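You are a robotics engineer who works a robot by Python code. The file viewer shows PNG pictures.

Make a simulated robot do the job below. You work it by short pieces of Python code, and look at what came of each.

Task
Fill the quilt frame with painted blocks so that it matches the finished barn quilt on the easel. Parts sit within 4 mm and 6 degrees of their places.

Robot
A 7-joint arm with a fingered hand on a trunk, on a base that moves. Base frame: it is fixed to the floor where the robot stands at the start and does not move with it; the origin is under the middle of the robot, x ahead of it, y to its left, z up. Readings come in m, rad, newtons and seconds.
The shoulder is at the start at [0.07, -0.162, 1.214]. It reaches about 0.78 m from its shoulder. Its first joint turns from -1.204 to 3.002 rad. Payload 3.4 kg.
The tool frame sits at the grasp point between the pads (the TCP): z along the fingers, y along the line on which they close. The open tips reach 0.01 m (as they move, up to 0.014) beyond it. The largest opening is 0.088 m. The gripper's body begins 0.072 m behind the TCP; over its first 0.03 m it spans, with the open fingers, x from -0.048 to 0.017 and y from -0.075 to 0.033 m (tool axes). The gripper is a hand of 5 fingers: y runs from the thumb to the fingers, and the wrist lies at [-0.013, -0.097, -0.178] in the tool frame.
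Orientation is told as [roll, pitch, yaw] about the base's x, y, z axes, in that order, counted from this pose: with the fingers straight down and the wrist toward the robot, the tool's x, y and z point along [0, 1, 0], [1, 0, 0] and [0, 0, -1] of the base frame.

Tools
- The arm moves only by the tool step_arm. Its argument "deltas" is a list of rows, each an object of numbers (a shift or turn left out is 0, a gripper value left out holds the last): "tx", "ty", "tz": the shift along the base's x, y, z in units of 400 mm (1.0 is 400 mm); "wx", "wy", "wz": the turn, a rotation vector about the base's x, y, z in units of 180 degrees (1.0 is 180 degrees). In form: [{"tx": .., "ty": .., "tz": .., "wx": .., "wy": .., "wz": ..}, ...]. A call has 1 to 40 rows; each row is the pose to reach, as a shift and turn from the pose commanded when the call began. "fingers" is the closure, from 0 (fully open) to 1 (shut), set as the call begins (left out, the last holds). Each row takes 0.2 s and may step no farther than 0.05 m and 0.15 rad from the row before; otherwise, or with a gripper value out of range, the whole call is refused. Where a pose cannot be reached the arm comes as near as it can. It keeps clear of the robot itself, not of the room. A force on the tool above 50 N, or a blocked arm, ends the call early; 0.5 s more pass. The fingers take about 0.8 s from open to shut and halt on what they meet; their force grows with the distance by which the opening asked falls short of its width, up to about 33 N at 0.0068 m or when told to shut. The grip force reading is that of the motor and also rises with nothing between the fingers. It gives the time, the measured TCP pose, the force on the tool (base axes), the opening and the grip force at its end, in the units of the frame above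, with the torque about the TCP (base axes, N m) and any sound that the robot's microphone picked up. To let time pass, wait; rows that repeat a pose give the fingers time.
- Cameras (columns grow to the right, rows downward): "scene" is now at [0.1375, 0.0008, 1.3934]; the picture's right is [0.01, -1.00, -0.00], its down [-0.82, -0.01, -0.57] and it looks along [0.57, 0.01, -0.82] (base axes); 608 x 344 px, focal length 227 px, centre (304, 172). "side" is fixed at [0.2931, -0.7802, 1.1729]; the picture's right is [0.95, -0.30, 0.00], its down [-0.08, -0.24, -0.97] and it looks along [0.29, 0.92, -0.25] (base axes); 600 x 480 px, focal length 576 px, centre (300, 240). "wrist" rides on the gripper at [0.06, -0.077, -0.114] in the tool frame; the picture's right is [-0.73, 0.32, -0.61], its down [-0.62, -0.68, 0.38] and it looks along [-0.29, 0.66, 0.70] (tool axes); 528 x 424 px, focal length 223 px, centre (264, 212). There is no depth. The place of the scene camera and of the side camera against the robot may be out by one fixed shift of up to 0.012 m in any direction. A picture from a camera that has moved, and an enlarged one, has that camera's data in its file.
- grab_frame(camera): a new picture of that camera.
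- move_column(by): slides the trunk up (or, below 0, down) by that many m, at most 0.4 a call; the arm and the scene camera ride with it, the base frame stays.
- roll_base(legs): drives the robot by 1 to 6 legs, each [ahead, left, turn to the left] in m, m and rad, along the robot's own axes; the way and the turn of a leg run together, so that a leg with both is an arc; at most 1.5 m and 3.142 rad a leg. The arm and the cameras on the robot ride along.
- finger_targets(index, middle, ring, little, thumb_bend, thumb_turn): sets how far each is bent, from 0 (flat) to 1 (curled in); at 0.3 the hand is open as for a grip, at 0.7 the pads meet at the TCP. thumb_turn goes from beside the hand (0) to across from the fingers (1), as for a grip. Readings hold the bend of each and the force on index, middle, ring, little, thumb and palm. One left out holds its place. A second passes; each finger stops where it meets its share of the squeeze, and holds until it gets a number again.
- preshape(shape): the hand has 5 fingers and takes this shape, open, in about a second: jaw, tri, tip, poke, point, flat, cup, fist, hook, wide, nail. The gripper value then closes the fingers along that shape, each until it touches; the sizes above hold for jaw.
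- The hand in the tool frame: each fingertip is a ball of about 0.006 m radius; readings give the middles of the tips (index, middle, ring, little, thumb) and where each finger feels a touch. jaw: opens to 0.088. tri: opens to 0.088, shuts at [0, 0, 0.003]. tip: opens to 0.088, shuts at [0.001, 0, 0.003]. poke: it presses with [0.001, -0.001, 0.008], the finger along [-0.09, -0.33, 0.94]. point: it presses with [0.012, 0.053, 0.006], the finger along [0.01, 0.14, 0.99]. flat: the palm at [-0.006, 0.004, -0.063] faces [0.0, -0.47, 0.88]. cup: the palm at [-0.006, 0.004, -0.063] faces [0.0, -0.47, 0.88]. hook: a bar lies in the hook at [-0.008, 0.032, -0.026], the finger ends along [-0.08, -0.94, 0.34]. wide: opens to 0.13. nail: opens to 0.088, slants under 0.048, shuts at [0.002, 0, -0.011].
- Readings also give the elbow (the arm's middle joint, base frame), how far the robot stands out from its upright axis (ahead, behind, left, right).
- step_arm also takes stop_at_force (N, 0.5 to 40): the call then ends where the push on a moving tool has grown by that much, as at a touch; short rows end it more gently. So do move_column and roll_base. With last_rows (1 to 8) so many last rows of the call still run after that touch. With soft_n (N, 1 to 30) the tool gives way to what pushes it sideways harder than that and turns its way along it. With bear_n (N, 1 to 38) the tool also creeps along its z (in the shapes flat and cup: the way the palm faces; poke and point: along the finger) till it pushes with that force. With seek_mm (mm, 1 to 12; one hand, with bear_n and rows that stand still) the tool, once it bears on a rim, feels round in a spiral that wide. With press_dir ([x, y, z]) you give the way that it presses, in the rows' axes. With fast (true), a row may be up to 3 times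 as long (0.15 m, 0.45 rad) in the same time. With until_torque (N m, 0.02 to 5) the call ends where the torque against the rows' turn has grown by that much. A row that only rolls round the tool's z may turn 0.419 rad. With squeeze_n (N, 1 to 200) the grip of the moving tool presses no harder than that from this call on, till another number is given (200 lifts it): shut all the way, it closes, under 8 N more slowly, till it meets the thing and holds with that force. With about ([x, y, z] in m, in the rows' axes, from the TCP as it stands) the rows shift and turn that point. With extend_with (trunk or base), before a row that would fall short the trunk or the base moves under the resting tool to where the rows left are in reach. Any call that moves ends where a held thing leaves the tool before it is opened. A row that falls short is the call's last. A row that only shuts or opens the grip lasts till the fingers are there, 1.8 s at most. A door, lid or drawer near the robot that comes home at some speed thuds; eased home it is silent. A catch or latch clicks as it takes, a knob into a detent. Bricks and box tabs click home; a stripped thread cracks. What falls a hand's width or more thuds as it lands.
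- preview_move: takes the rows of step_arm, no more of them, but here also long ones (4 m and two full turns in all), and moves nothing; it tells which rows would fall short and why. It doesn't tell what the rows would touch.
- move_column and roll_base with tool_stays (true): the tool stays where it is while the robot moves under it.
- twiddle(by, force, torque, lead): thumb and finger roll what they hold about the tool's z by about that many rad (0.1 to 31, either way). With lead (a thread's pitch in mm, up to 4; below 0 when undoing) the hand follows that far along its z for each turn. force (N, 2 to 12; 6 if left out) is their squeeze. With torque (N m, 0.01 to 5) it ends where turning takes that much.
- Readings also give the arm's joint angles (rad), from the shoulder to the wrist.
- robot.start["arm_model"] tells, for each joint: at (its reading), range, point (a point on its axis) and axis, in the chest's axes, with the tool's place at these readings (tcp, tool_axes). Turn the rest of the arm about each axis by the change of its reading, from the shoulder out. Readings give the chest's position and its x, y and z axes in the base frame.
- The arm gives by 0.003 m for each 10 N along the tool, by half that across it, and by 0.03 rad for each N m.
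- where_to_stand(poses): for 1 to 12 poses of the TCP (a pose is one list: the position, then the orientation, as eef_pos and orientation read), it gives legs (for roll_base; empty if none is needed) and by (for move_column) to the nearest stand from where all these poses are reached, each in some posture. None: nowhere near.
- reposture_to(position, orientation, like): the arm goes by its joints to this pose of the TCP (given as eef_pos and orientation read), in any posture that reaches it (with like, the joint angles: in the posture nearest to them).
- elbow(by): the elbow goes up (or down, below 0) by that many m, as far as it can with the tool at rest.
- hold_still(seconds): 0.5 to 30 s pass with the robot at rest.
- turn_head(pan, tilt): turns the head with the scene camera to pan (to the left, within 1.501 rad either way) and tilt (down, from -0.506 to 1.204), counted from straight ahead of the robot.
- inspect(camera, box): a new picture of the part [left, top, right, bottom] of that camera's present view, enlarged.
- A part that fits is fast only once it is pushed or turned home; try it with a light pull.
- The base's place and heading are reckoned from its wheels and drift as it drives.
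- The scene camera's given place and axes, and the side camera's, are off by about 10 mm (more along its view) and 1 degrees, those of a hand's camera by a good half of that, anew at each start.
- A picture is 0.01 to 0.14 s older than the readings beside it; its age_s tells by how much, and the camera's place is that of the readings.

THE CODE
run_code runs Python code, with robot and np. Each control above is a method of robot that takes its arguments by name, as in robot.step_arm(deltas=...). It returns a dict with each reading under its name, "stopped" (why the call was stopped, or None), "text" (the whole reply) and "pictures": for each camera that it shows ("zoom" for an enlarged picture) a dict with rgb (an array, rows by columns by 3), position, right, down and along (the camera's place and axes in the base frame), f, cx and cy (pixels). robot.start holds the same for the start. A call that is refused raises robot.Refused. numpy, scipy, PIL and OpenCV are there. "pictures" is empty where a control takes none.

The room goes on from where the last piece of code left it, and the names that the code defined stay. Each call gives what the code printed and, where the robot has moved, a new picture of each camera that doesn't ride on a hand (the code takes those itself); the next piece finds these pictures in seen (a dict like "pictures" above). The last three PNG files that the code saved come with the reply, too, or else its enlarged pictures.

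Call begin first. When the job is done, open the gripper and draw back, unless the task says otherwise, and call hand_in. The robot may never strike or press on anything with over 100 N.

Request:
begin()

```text
The code runs in /workdir/runs/start0.
time: 0.0
eef_pos: [0.215, 0.1694, 1.1927]
orientation: [0.002, 0.0, 0.001]
force: [0.5, -0.7, -1.0]
torque: [-0.02, 0.0, 0.02]
opening: 0.0877
finger_force: 0.0
shape: jaw
bend: [0.3, 0.3, 0.3, 0.3, 0.3, 0.97]
finger forces: [0.1, 0.1, 0.1, 0.1, 0.1, 0.0]
fingertips: [[0.005, 0.0489, 0.0017], [-0.008, 0.0497, 0.0025], [-0.0231, 0.0499, 0.0003], [-0.0355, 0.0484, -0.0153], [0.0005, -0.0492, 0.0007]]
joint angles: [2.651, -0.218, -1.456, 2.002, -1.178, 1.41, -0.929]
elbow: [0.2069, -0.0659, 1.4795]
trunk travel left (down, up): [-0.7, 0.24]
robot x, y, heading: [-0.0022, 0.0004, 0.001]
stands out: [0.278, 0.261, 0.261, 0.261]
chest position: [-0.0, -0.001, 1.2149]
chest axes: [[1.0, 0.0, 0.0], [0.0, 1.0, 0.0002], [0.0, -0.0002, 1.0]]
head pan, tilt: [0.012, 0.962]
at 0 s; pictures: scene, side
```

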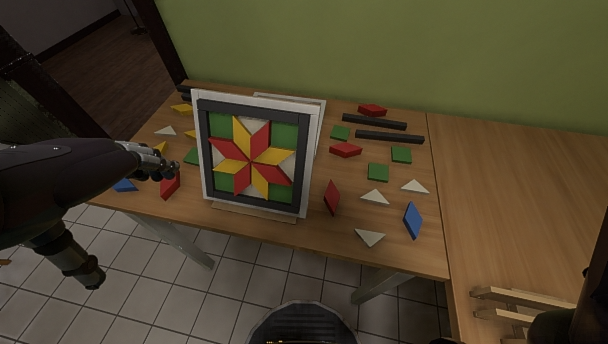

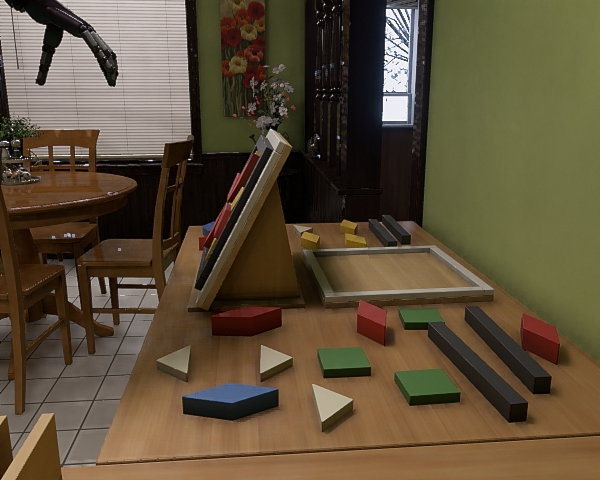

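```python
import numpy as np, json
from PIL import Image
print({k:(v if k not in('pictures','text') else '...') for k,v in robot.start.items()})
for c,p in robot.start['pictures'].items():
    print(c,{k:v for k,v in p.items() if k!='rgb'})
r=robot.inspect(camera='scene',box=[180,80,340,230])
print(r['text'])
Image.fromarray(r['pictures']['zoom']['rgb']).save('a.png')
r=robot.inspect(camera='scene',box=[310,90,450,260])
Image.fromarray(r['pictures']['zoom']['rgb']).save('b.png')
r=robot.inspect(camera='scene',box=[90,70,230,220])
Image.fromarray(r['pictures']['zoom']['rgb']).save('c.png')
print({k:v for k,v in r['pictures']['zoom'].items() if k!='rgb'}, r['pictures']['zoom']['rgb'].shape)
```

```text
{'stopped': None, 'text': '...', 'time': 0.0, 'eef_pos': [0.215, 0.1694, 1.1927], 'orientation': [0.002, 0.0, 0.001], 'force': [0.5, -0.7, -1.0], 'torque': [-0.02, 0.0, 0.02], 'opening': 0.0877, 'finger_force': 0.0, 'shape': 'jaw', 'bend': [0.3, 0.3, 0.3, 0.3, 0.3, 0.97], 'finger forces': [0.1, 0.1, 0.1, 0.1, 0.1, 0.0], 'fingertips': [[0.005, 0.0489, 0.0017], [-0.008, 0.0497, 0.0025], [-0.0231, 0.0499, 0.0003], [-0.0355, 0.0484, -0.0153], [0.0005, -0.0492, 0.0007]], 'joint angles': [2.651, -0.218, -1.456, 2.002, -1.178, 1.41, -0.929], 'elbow': [0.2069, -0.0659, 1.4795], 'trunk travel left (down, up)': [-0.7, 0.24], 'robot x, y, heading': [-0.0022, 0.0004, 0.001], 'stands out': [0.278, 0.261, 0.261, 0.261], 'chest position': [-0.0, -0.001, 1.2149], 'chest axes': [[1.0, 0.0, 0.0], [0.0, 1.0, 0.0002], [0.0, -0.0002, 1.0]], 'head pan, tilt': [0.012, 0.962], 'pictures': '...', 'arm_model': {'at': [2.65046, -0.21852, -1.4556, 2.00154, -1.1774, 1.40988, -0.92904], 'range': [[-1.15192, 2.96706], [-0.40143, 2.56563], [-2.56563, 2.56563], [0.03491, 2.51327], [-2.86234, 2.86234], [-1.41372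, 1.41372], [-3.00197, 3.00197]], 'point': [[0.07, -0.0948, 0.0], [0.07, -0.1614, 0.0], [0.1127, -0.1413, 0.0798], [0.2065, -0.0667, 0.2621], [0.1845, 0.0165, 0.2424], [0.1177, 0.1569, 0.1567], [0.1507, 0.1569, 0.1128]], 'axis': [[0.0, -1.0, 0.0002], [0.8818, -0.0001, -0.4716], [0.4604, 0.217, 0.8608], [-0.8642, -0.112, 0.4905], [-0.3766, 0.7906, -0.4829], [-0.6395, -0.599, -0.482], [0.6013, 0.0009, -0.799]], 'slides': [False, False, False, False, False, False, False], 'tcp': [0.2144, 0.1696, -0.0212], 'tool_axes': [[-0.001, 1.0, 0.0004], [1.0, 0.001, -0.0006], [-0.0006, 0.0004, -1.0]]}}
scene {'position': array([1.3750e-01, 8.0000e-04, 1.3934e+00]), 'right': array([ 1.190e-02, -9.999e-01, -2.000e-04]), 'down': array([-0.8199, -0.0096, -0.5724]), 'along': array([ 0.5723,  0.007 , -0.82  ]), 'f': 227.3, 'cx': 304.0, 'cy': 172.0, 'age_s': 0.023}
wrist {'position': array([0.1381, 0.2282, 1.3048]), 'right': array([ 0.3229, -0.7262,  0.607 ]), 'down': array([-0.6811, -0.6235, -0.3837]), 'along': array([ 0.657 , -0.2895, -0.696 ]), 'f': 222.8, 'cx': 264.0, 'cy': 212.0, 'age_s': 0.043}
side {'position': array([ 0.2931, -0.7802,  1.1729]), 'right': array([ 0.9531, -0.3026,  0.    ]), 'down': array([-0.076 , -0.2394, -0.9679]), 'along': array([ 0.2929,  0.9226, -0.2512]), 'f': 575.7, 'cx': 300.0, 'cy': 240.0, 'age_s': 0.045}
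2.29 times; it has an f, cx and cy of its own
{'position': array([1.3750e-01, 8.0000e-04, 1.3934e+00]), 'right': array([ 1.190e-02, -9.999e-01, -2.000e-04]), 'down': array([-0.8199, -0.0096, -0.5724]), 'along': array([ 0.5723,  0.007 , -0.82  ]), 'f': 521.2, 'cx': 634.2, 'cy': 233.9, 'age_s': 0.023} (344, 608, 3)
at 0 s; pictures: a.png, b.png, c.png
```

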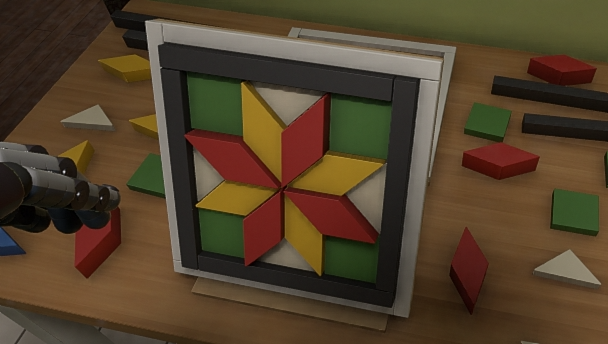

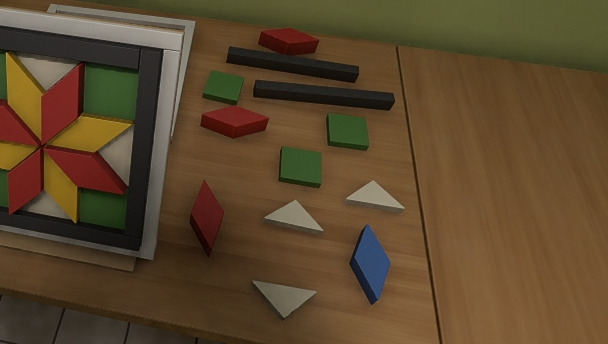

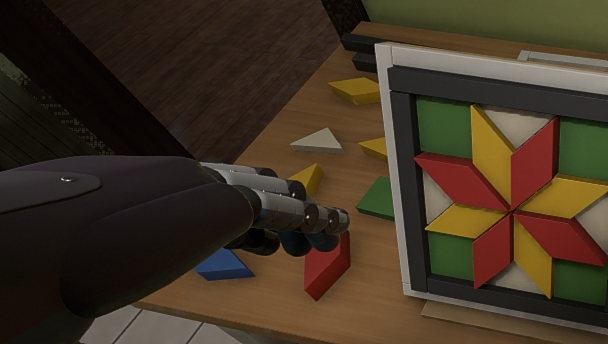

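```python
def save(p,n,s=1):
    im=Image.fromarray(p['rgb'] if isinstance(p,dict) else p)
    if s!=1: im=im.resize((int(im.width*s),int(im.height*s)),Image.LANCZOS)
    im.save(n)
def zoom(cam,box):
    return robot.inspect(camera=cam,box=[int(b) for b in box])['pictures']['zoom']
def grab(cam):
    r=robot.grab_frame(camera=cam); return r['pictures'][cam]
z1=zoom('side',[270,180,510,340]); save(z1,'a.png',1.5)
z2=zoom('side',[130,110,330,330]); save(z2,'b.png',1.5)
w=grab('wrist'); save(w,'c.png',2)
```

```text
at 0 s; pictures: a.png, b.png, c.png
```

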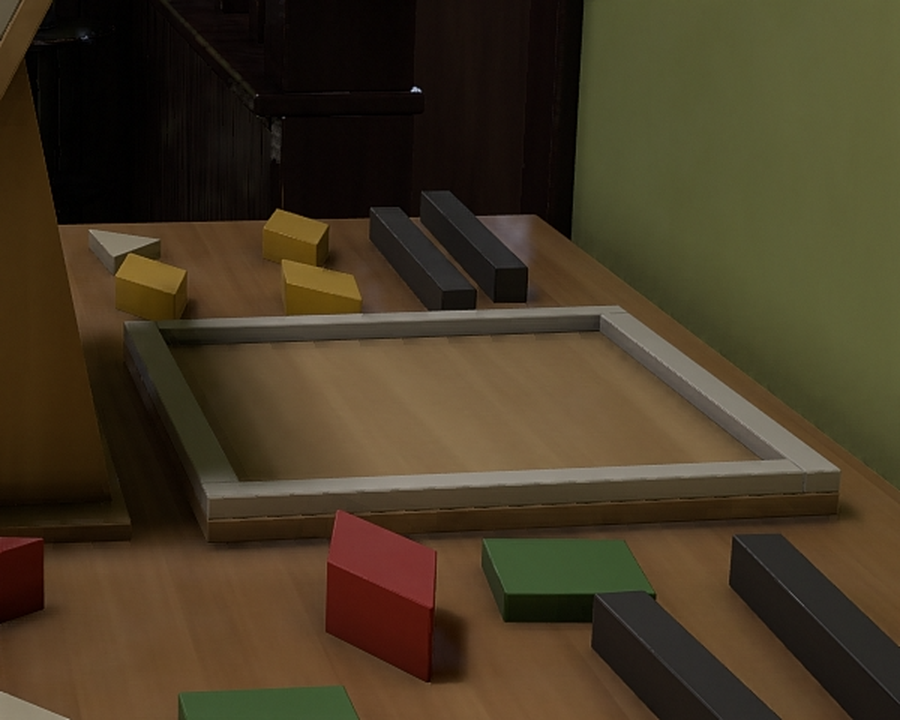

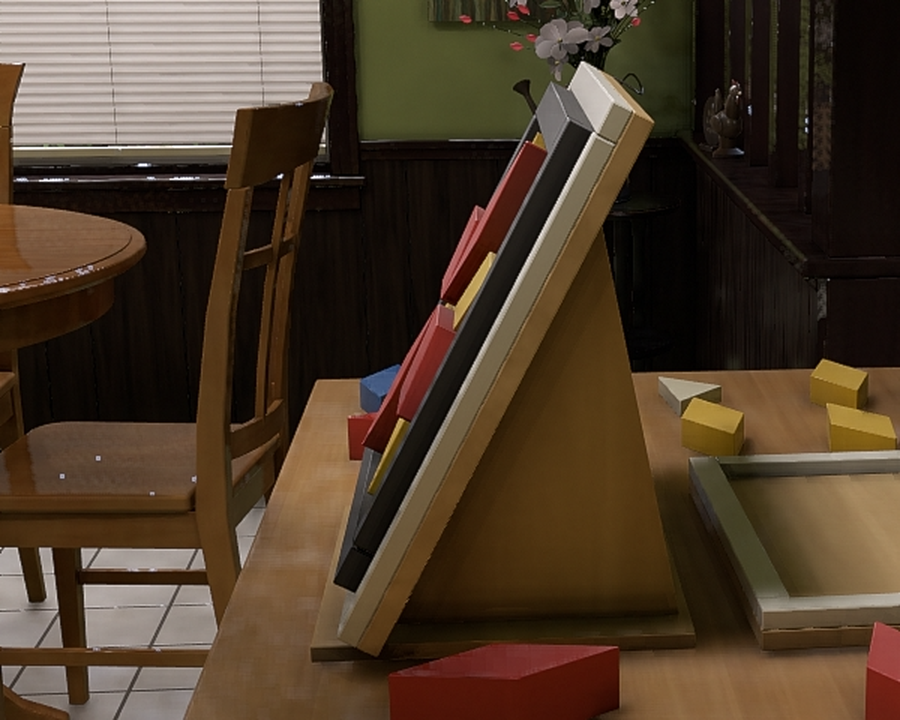

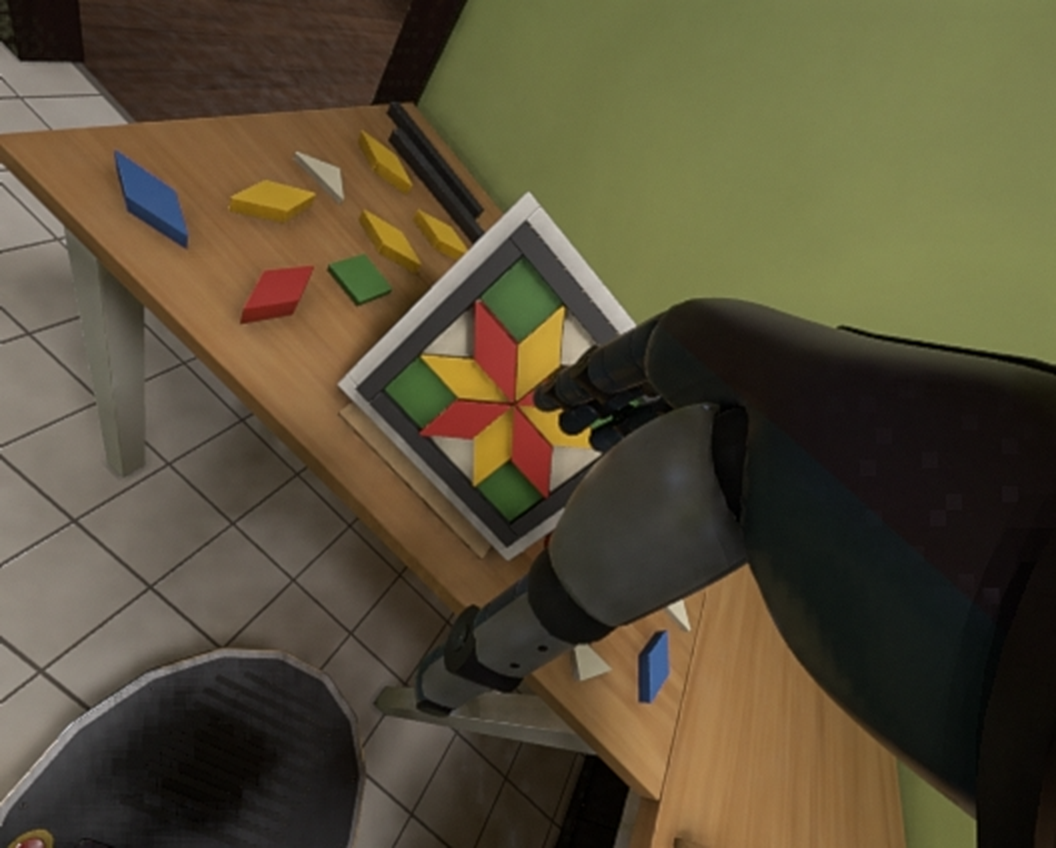

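```python
def ray(p,u,v):
    d=np.array(p['right'])*(u-p['cx'])/p['f']+np.array(p['down'])*(v-p['cy'])/p['f']+np.array(p['along'])
    return np.array(p['position'],float),d/np.linalg.norm(d)
def onz(p,u,v,z):
    o,d=ray(p,u,v); return o+d*(z-o[2])/d[2]
def tri(obs):
    A=np.zeros((3,3));b=np.zeros(3)
    rs=[ray(*o) for o in obs]
    for o,d in rs:
        M=np.eye(3)-np.outer(d,d);A+=M;b+=M@o
    X=np.linalg.solve(A,b)
    return X,[np.linalg.norm(np.cross(X-o,d)) for o,d in rs]
def proj(p,X):
    X=np.atleast_2d(X)-np.array(p['position'])
    z=X@np.array(p['along'])
    return np.stack([p['cx']+p['f']*(X@np.array(p['right']))/z,p['cy']+p['f']*(X@np.array(p['down']))/z],1)
np.set_printoptions(precision=4,suppress=True,linewidth=160)
S0=robot.start['pictures']['scene'];D0=robot.start['pictures']['side']
zs=zoom('scene',[310,90,450,260]); save(zs,'a.png',2)
zd=zoom('side',[140,280,580,450]); save(zd,'b.png',2)
print(zs['rgb'].shape,zd['rgb'].shape)
```

```text
(344, 608, 3) (480, 600, 3)
at 0 s; pictures: a.png, b.png
```

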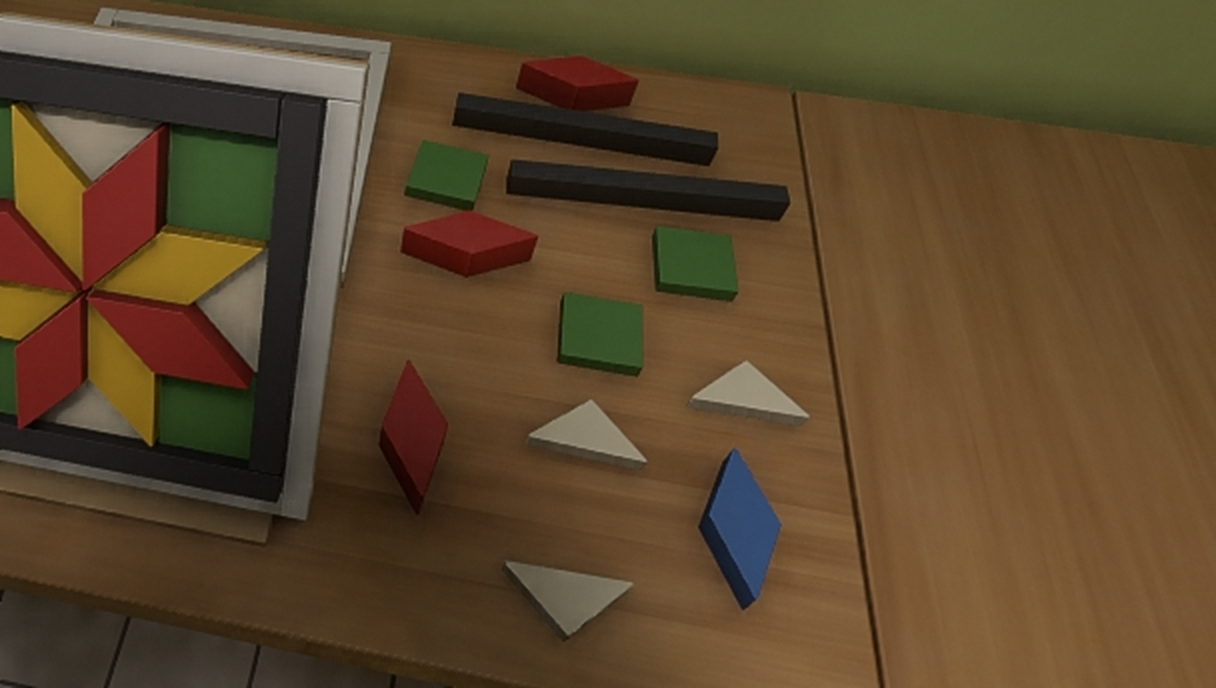

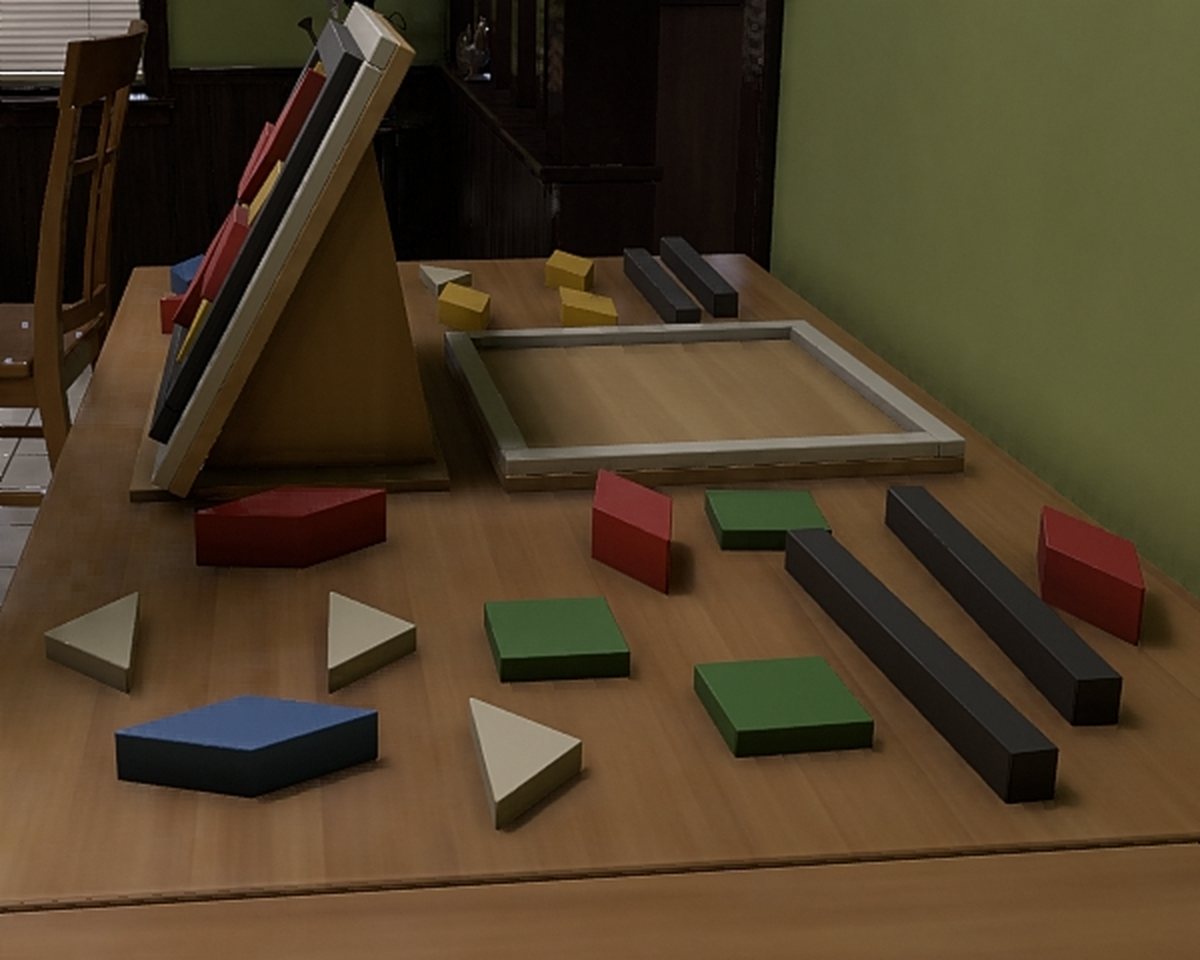

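```python
pairs={
'tri_a tip near':((808,416),(497,802)),
'tri_a tip far':((691,401),(470,699)),
'tri_a apex':((747,362),(581,741)),
'blue front':((744,599),(117,731)),
'blue back':((735,449),(377,711)),
'green2 near-front':((737,292),(737,729)),
'green2 near-back':((731,233),(873,723)),
'green2 far-back':((656,227),(824,657)),
'green2 far-front':((654,284),(695,664)),
'bar near-front':((789,200),(1011,755)),
'bar far-front':((509,174),(787,531)),
'frame back right':((391,42),(964,440)),
'easel base front right bottom':((267,543),(131,501)),
'easel top right':((366,67),(384,34)),
}
for k,(a,b) in pairs.items():
    X,e=tri([(zs,a[0]/2,a[1]/2),(zd,b[0]/2,b[1]/2)]); print(k,X,np.round(e,4))
```

```text
tri_a tip near [ 0.4505 -0.3301  0.8683] [0.0085 0.0085]
tri_a tip far [ 0.4642 -0.2573  0.8661] [0.01 0.01]
tri_a apex [ 0.4933 -0.302   0.868 ] [0.0089 0.0089]
blue front [ 0.3279 -0.2516  0.874 ] [0.0109 0.0109]
blue back [ 0.4228 -0.2717  0.8761] [0.0098 0.0098]
green2 near-front [ 0.5532 -0.3113  0.8678] [0.0081 0.0081]
green2 near-back [ 0.6071 -0.321   0.8676] [0.006 0.006]
green2 far-back [ 0.617  -0.2672  0.8655] [0.0081 0.0081]
green2 far-front [ 0.5637 -0.2547  0.8641] [0.009 0.009]
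bar near-front [ 0.6324 -0.3684  0.8766] [0.0055 0.0055]
bar far-front [ 0.663  -0.1585  0.8727] [0.0066 0.0066]
frame back right [ 0.8249 -0.0727  0.8728] [0.0064 0.0064]
easel base front right bottom [0.3663 0.0248 0.8542] [0.0106 0.0106]
easel top right [ 0.502  -0.0272  1.1044] [0.0048 0.0048]
at 0 s; pictures: none, as the robot has not moved
```

```python
import time, os
print(os.cpu_count())
e1=zoom('scene',[190,90,320,155]); save(e1,'a.png',2)
e2=zoom('scene',[190,150,320,220]); save(e2,'b.png',2)
e3=zoom('wrist',[165,120,325,285]); save(e3,'c.png',2)
import scipy,cv2; print(scipy.__version__,cv2.__version__)
```

```text
2
1.16.1 4.12.0
at 0 s; pictures: a.png, b.png, c.png
```

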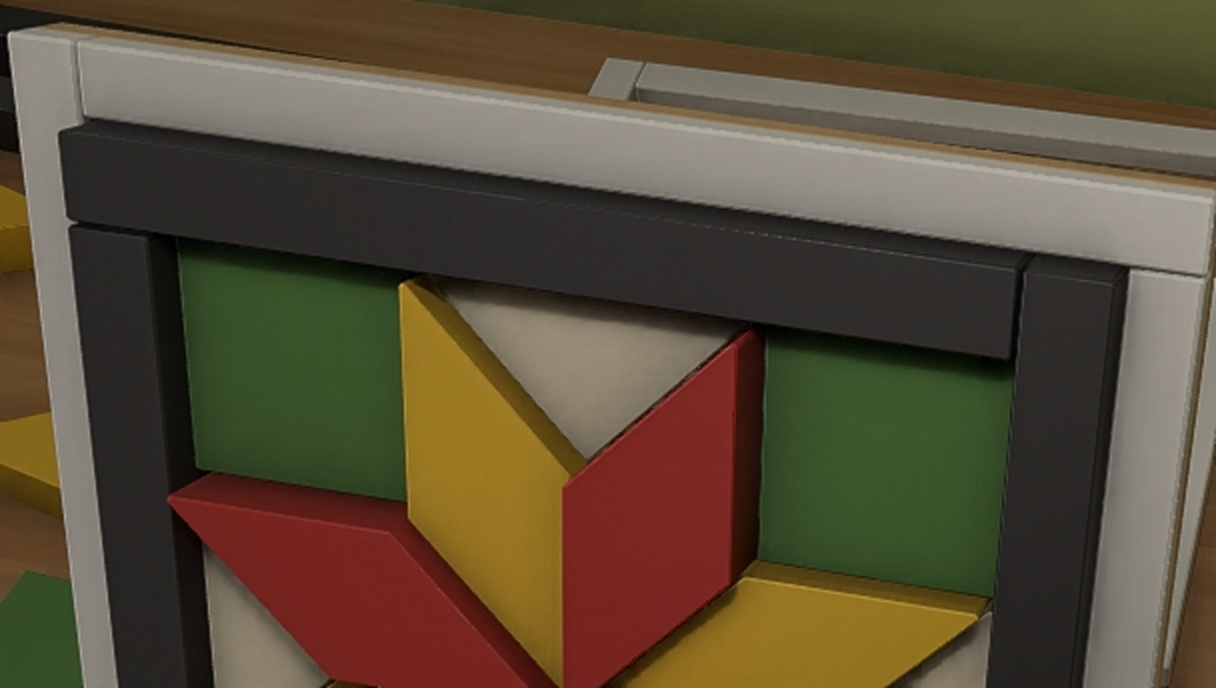

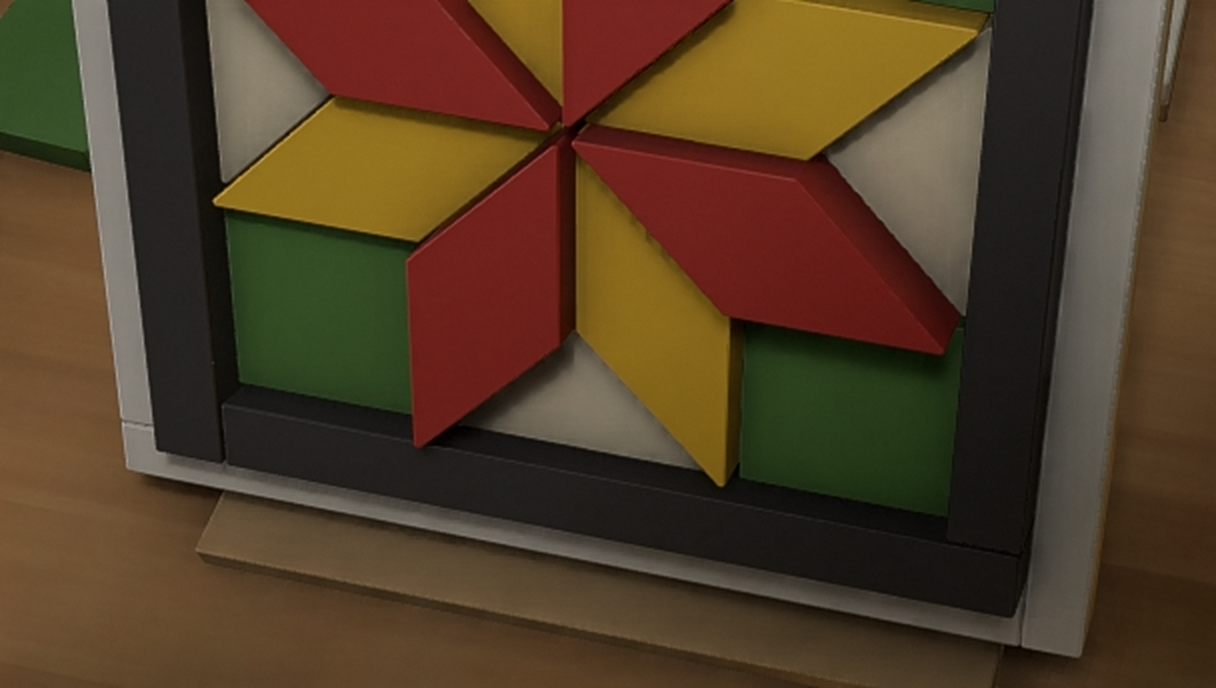

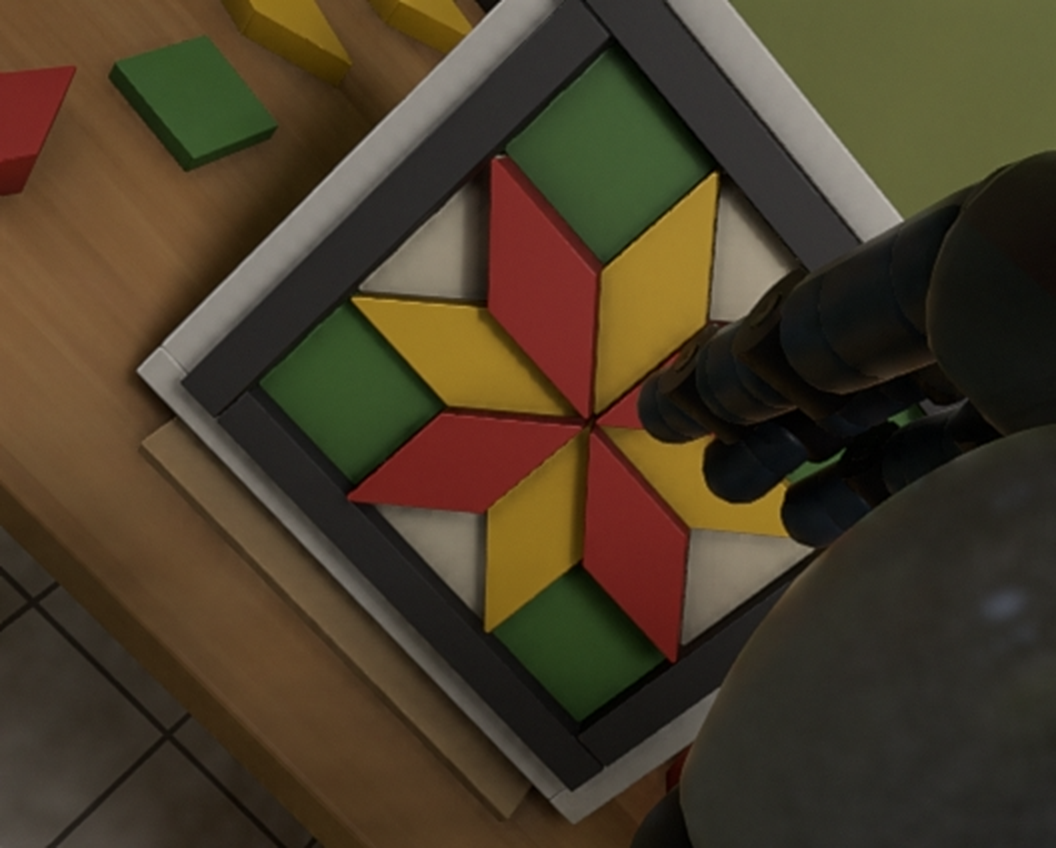

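```python
from scipy.spatial.transform import Rotation as Rot
AM=robot.start['arm_model']
R0=np.array([[0,1,0],[1,0,0],[0,0,-1.]]).T
def Rof(o): return Rot.from_euler('xyz',o).as_matrix()@R0
def oof(R): return Rot.from_matrix(R@R0.T).as_euler('xyz')
qa=np.array(AM['at']);PT=np.array(AM['point']);AX=np.array(AM['axis']);AX=AX/np.linalg.norm(AX,axis=1)[:,None]
RNG=np.array(AM['range']);TCP0=np.array(AM['tcp']);RT0=np.array(AM['tool_axes']).T
u,_,vt=np.linalg.svd(RT0);RT0=u@vt
def rod(a,t):
    K=np.array([[0,-a[2],a[1]],[a[2],0,-a[0]],[-a[1],a[0],0]]);return np.eye(3)+np.sin(t)*K+(1-np.cos(t))*K@K
def fk(q):
    R=np.eye(3);t=np.zeros(3);P=[];A=[]
    for i in range(7):
        P.append(R@PT[i]+t);A.append(R@AX[i])
        Ri=rod(AX[i],q[i]-qa[i]); t=t+R@(PT[i]-Ri@PT[i]); R=R@Ri
    return R@TCP0+t,R@RT0,np.array(P),np.array(A)
p,R,P,A=fk(qa); print(P, [np.linalg.norm(P[i+1]-P[i]) for i in range(6)]); print((P-p)@R, A@R)
p,R,P,A=fk(np.zeros(7)); print(p,R,P,A)
def brief(r,keys=('stopped','time','eef_pos','orientation','force','opening','finger_force','joint angles','elbow')):
    print({k:r.get(k) for k in keys})
ims=[]
for sh in ['tip','nail','tri']:
    r=robot.preshape(shape=sh); print(sh,r['bend'],r['fingertips'],r['opening'])
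    a=zoom('side',[0,0,150,120])['rgb']
    r=robot.step_arm(deltas=[{}]*5,fingers=0.55); print(sh,r['bend'],r['fingertips'],r['opening'],list(r['pictures']))
    b=zoom('side',[0,0,150,120])['rgb']; c=grab('wrist')['rgb']
    c=np.array(Image.fromarray(c).resize((600,480)))
    save(np.hstack([a,b,c]),sh+'.png')
print(r['text'])
```

```text
[[ 0.07   -0.0948  0.    ]
 [ 0.07   -0.1614  0.    ]
 [ 0.1127 -0.1413  0.0798]
 [ 0.2065 -0.0667  0.2621]
 [ 0.1845  0.0165  0.2424]
 [ 0.1177  0.1569  0.1567]
 [ 0.1507  0.1569  0.1128]] [np.float64(0.06659999999999999), np.float64(0.09271105651431225), np.float64(0.21816711484547804), np.float64(0.08828550277367173), np.float64(0.17753560206336083), np.float64(0.0549200327749356)]
[[-0.2642 -0.1447 -0.0212]
 [-0.3308 -0.1447 -0.0212]
 [-0.3108 -0.1021 -0.1011]
 [-0.2362 -0.0083 -0.2834]
 [-0.153  -0.0302 -0.2636]
 [-0.0125 -0.0968 -0.1778]
 [-0.0126 -0.0638 -0.134 ]] [[-1.     -0.001  -0.0006]
 [-0.0012  0.8821  0.4711]
 [ 0.2169  0.4601 -0.861 ]
 [-0.1109 -0.8646 -0.49  ]
 [ 0.7908 -0.3755  0.4834]
 [-0.5985 -0.6398  0.4821]
 [-0.      0.6018  0.7987]]
[ 0.0404 -0.149  -0.7704] [[-0.0002  0.7987 -0.6017]
 [ 1.      0.0001 -0.0003]
 [-0.0002 -0.6017 -0.7987]] [[ 0.07   -0.0948  0.    ]
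 [ 0.07   -0.1614  0.    ]
 [ 0.07   -0.1614 -0.0927]
 [ 0.0985 -0.1615 -0.309 ]
 [ 0.07   -0.1615 -0.3926]
 [ 0.0701 -0.1615 -0.5701]
 [ 0.0701 -0.1615 -0.625 ]] [[ 0.     -1.      0.0002]
 [-1.     -0.     -0.    ]
 [ 0.     -0.0002 -1.    ]
 [ 0.0001 -1.      0.0001]
 [-0.0001 -0.0002 -1.    ]
 [ 0.0001 -1.      0.0001]
 [ 0.0001 -0.0002 -1.    ]]
tip [0.31, 0.9, 0.92, 0.92, 0.33, 0.97] [[0.0017, 0.0485, 0.0022], [-0.0076, -0.0035, -0.0349], [-0.0211, -0.0063, -0.042], [-0.0304, -0.0083, -0.0471], [0.0005, -0.0492, 0.0007]] 0.0881
tip [0.52, 0.93, 0.95, 0.96, 0.53, 1.0] [[0.0003, 0.0251, 0.0034], [-0.0064, -0.003, -0.0392], [-0.0213, -0.0061, -0.0461], [-0.031, -0.0075, -0.0517], [0.0003, -0.0255, 0.002]] 0.0388 []
nail [0.31, 0.93, 0.95, 0.96, 0.35, 0.98] [[0.0003, 0.0479, 0.002], [-0.0064, -0.003, -0.0392], [-0.0213, -0.0061, -0.0461], [-0.031, -0.0075, -0.0517], [-0.0001, -0.0489, 0.0012]] 0.0802
nail [0.59, 0.93, 0.95, 0.96, 0.39, 1.0] [[0.001, 0.0255, -0.0094], [-0.0064, -0.003, -0.0392], [-0.0213, -0.0061, -0.0461], [-0.031, -0.0075, -0.0517], [-0.0001, -0.0277, -0.012]] 0.0409 []
tri [0.31, 0.33, 0.95, 0.96, 0.35, 0.98] [[0.0068, 0.0486, 0.003], [-0.0074, 0.0459, 0.0047], [-0.0213, -0.0061, -0.0461], [-0.031, -0.0075, -0.0517], [0.0011, -0.0494, 0.0015]] 0.0813
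tri [0.52, 0.52, 0.95, 0.96, 0.53, 1.0] [[0.0064, 0.0248, 0.0037], [-0.0082, 0.0247, 0.0035], [-0.0213, -0.0061, -0.0461], [-0.031, -0.0075, -0.0517], [0.0004, -0.0264, 0.0031]] 0.0382 []
time: 8.6
eef_pos: [0.215, 0.1694, 1.1927]
orientation: [0.002, 0.0, 0.001]
force: [-0.5, 0.4, -1.1]
mean force: [0.05, 0.06, -0.26]
torque: [-0.01, -0.04, -0.01]
opening: 0.0382
finger_force: 0.0
shape: tri
bend: [0.52, 0.52, 0.95, 0.96, 0.53, 1.0]
finger forces: [0.1, 0.0, 0.0, 0.0, 0.0, 0.0]
fingertips: [[0.0064, 0.0248, 0.0037], [-0.0082, 0.0247, 0.0035], [-0.0213, -0.0061, -0.0461], [-0.031, -0.0075, -0.0517], [0.0004, -0.0264, 0.0031]]
joint angles: [2.651, -0.218, -1.456, 2.002, -1.178, 1.41, -0.929]
elbow: [0.2069, -0.0659, 1.4795]
joints allow a turn about the tool's z of: [0.0, -1.92]
trunk travel left (down, up): [-0.7, 0.24]
robot x, y, heading: [-0.0022, 0.0004, 0.001]
stands out: [0.276, 0.261, 0.261, 0.261]
chest position: [-0.0, -0.001, 1.2149]
chest axes: [[1.0, 0.0, 0.0], [0.0, 1.0, 0.0002], [0.0, -0.0002, 1.0]]
head pan, tilt: [0.012, 0.962]
at 9 s; pictures: scene, side, tip.png, nail.png, tri.png
```

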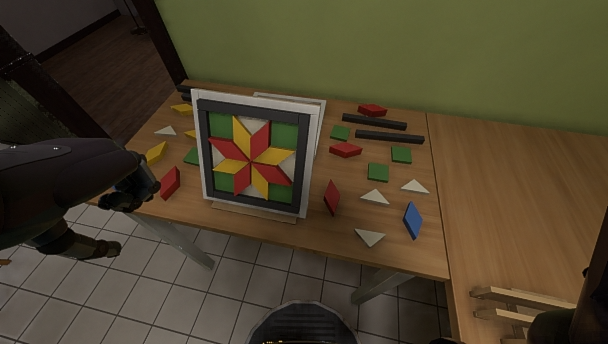

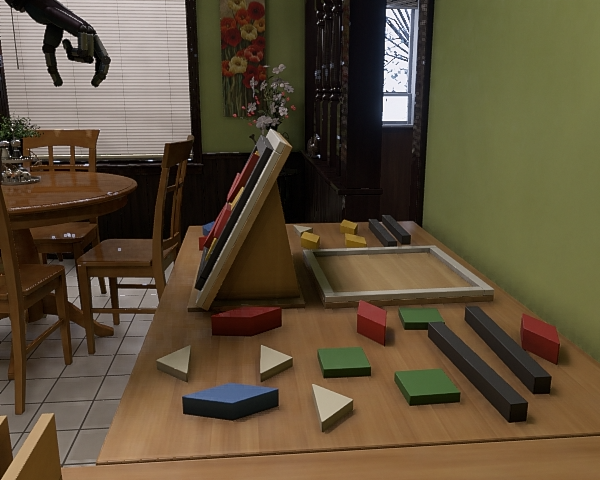

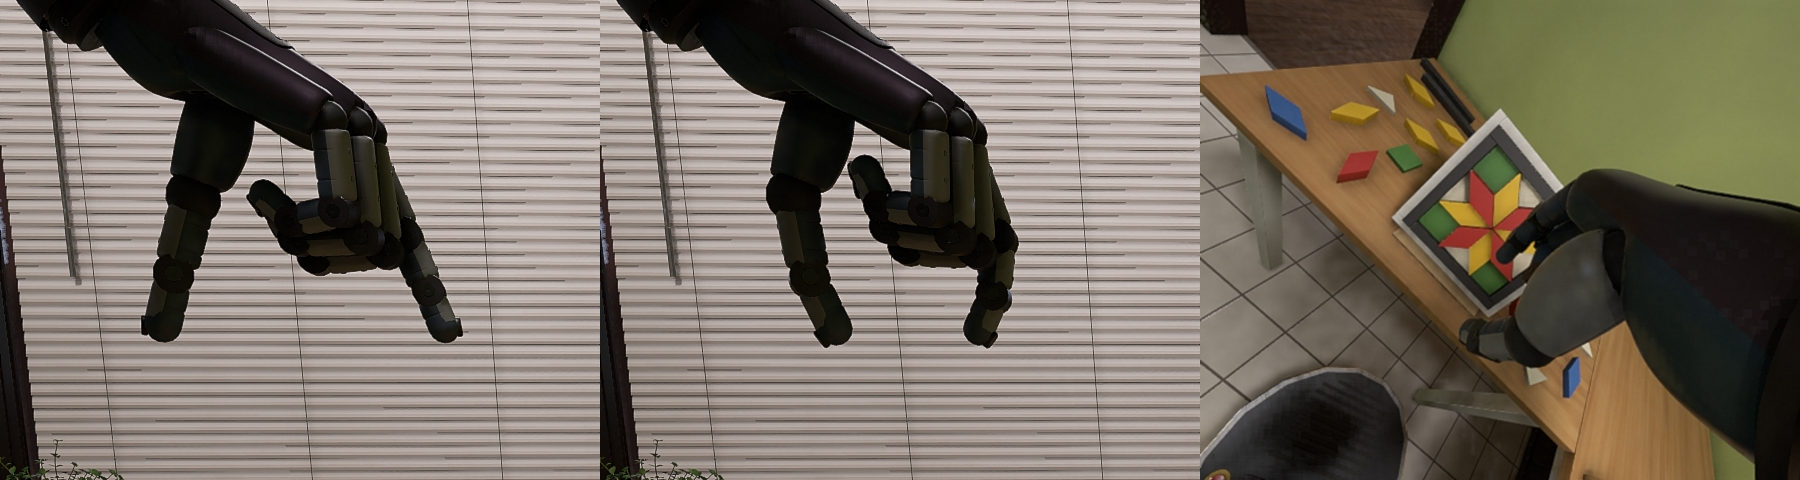

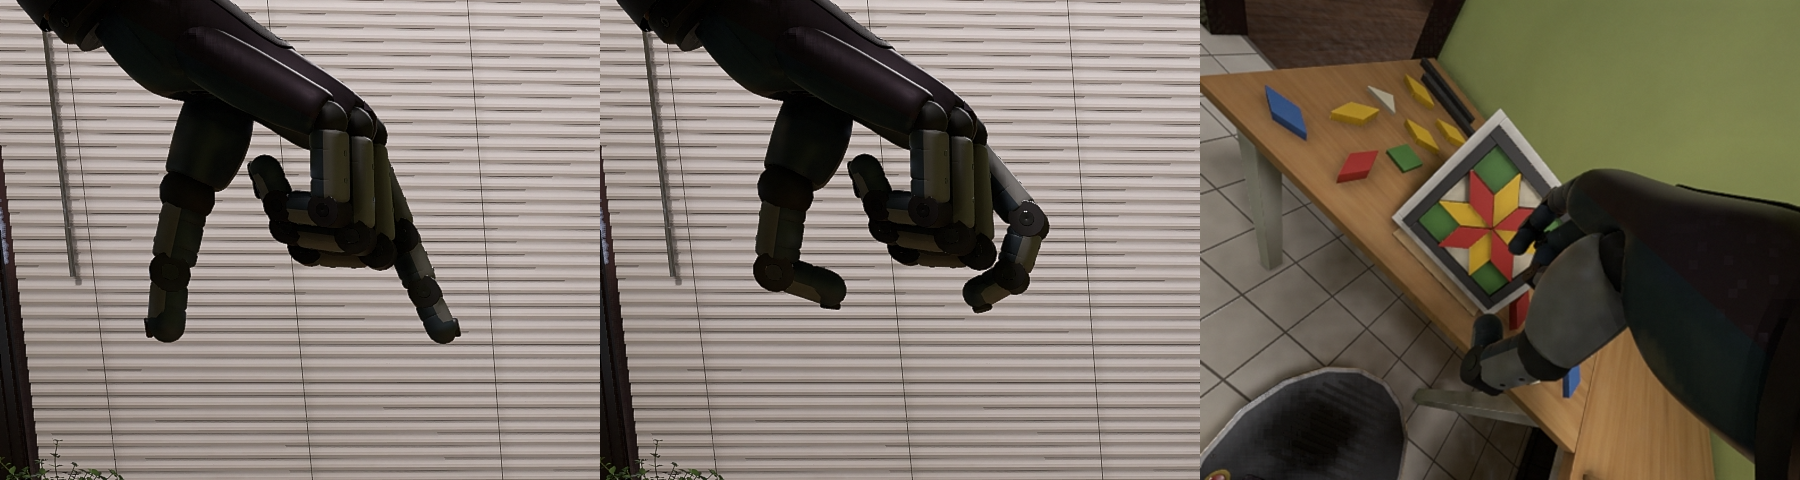

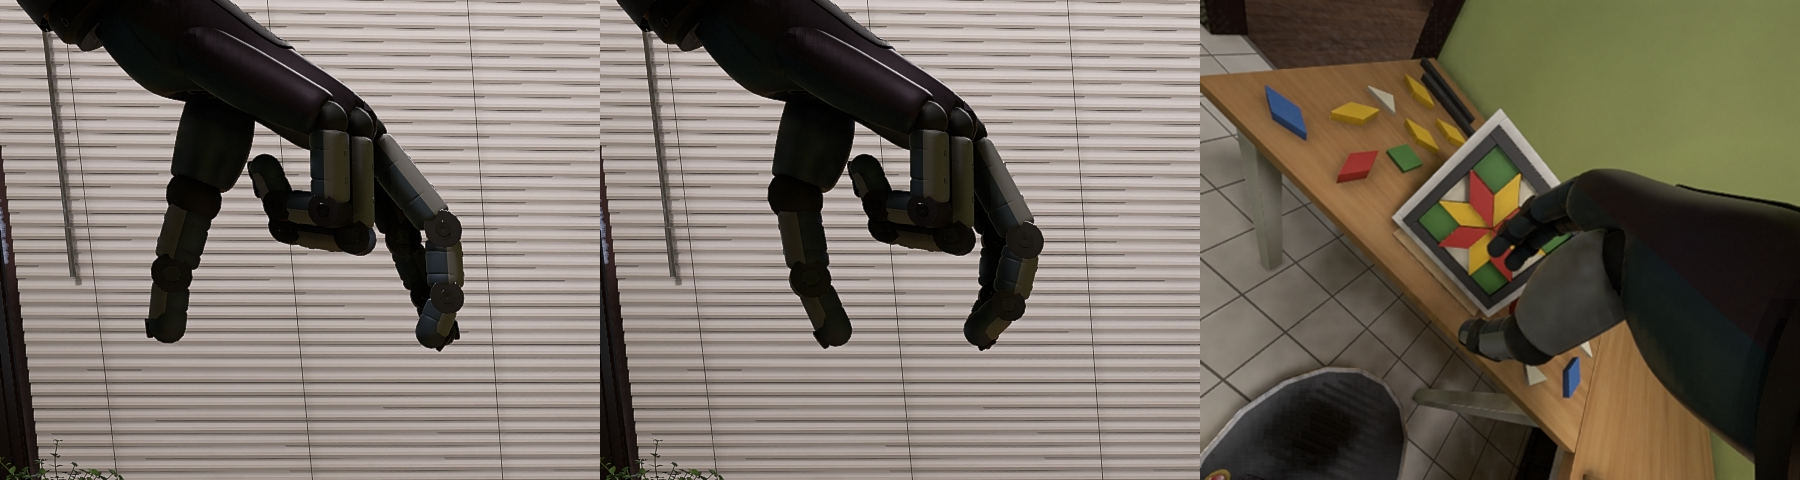

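```python
r=robot.preshape(shape='tip')
V={}
for name,(pan,tilt) in {'down':(0,1.204),'right':(-1.2,1.1),'left':(1.2,1.1)}.items():
    r=robot.turn_head(pan=pan,tilt=tilt)
    p=grab('scene'); V[name]=p; save(p,name+'.png',1.6); print(name,p['position'],p['along'],r['head pan, tilt'])
r=robot.turn_head(pan=0,tilt=0.96)
for n,uv in {'front edge a':(130,211),'front corner right':(449,280),'back right':(427,113),'back left':(185,80),'front b':(300,249)}.items():
    print(n,onz(S0,*uv,0.855))
```

```text
down [ 0.1156 -0.0004  1.375 ] [ 0.3615 -0.0004 -0.9324] [-0.002, 1.201]
right [ 0.0773 -0.0708  1.3822] [ 0.1652 -0.424  -0.8904] [-1.199, 1.098]
left [0.0772 0.07   1.3821] [ 0.1645  0.4227 -0.8912] [1.199, 1.1]
front edge a [0.3853 0.4528 0.855 ]
front corner right [ 0.2313 -0.3125  0.855 ]
back right [ 0.7721 -0.4254  0.855 ]
back left [0.9594 0.4899 0.855 ]
front b [0.2938 0.0121 0.855 ]
at 17 s; pictures: scene, side, down.png, right.png, left.png
```

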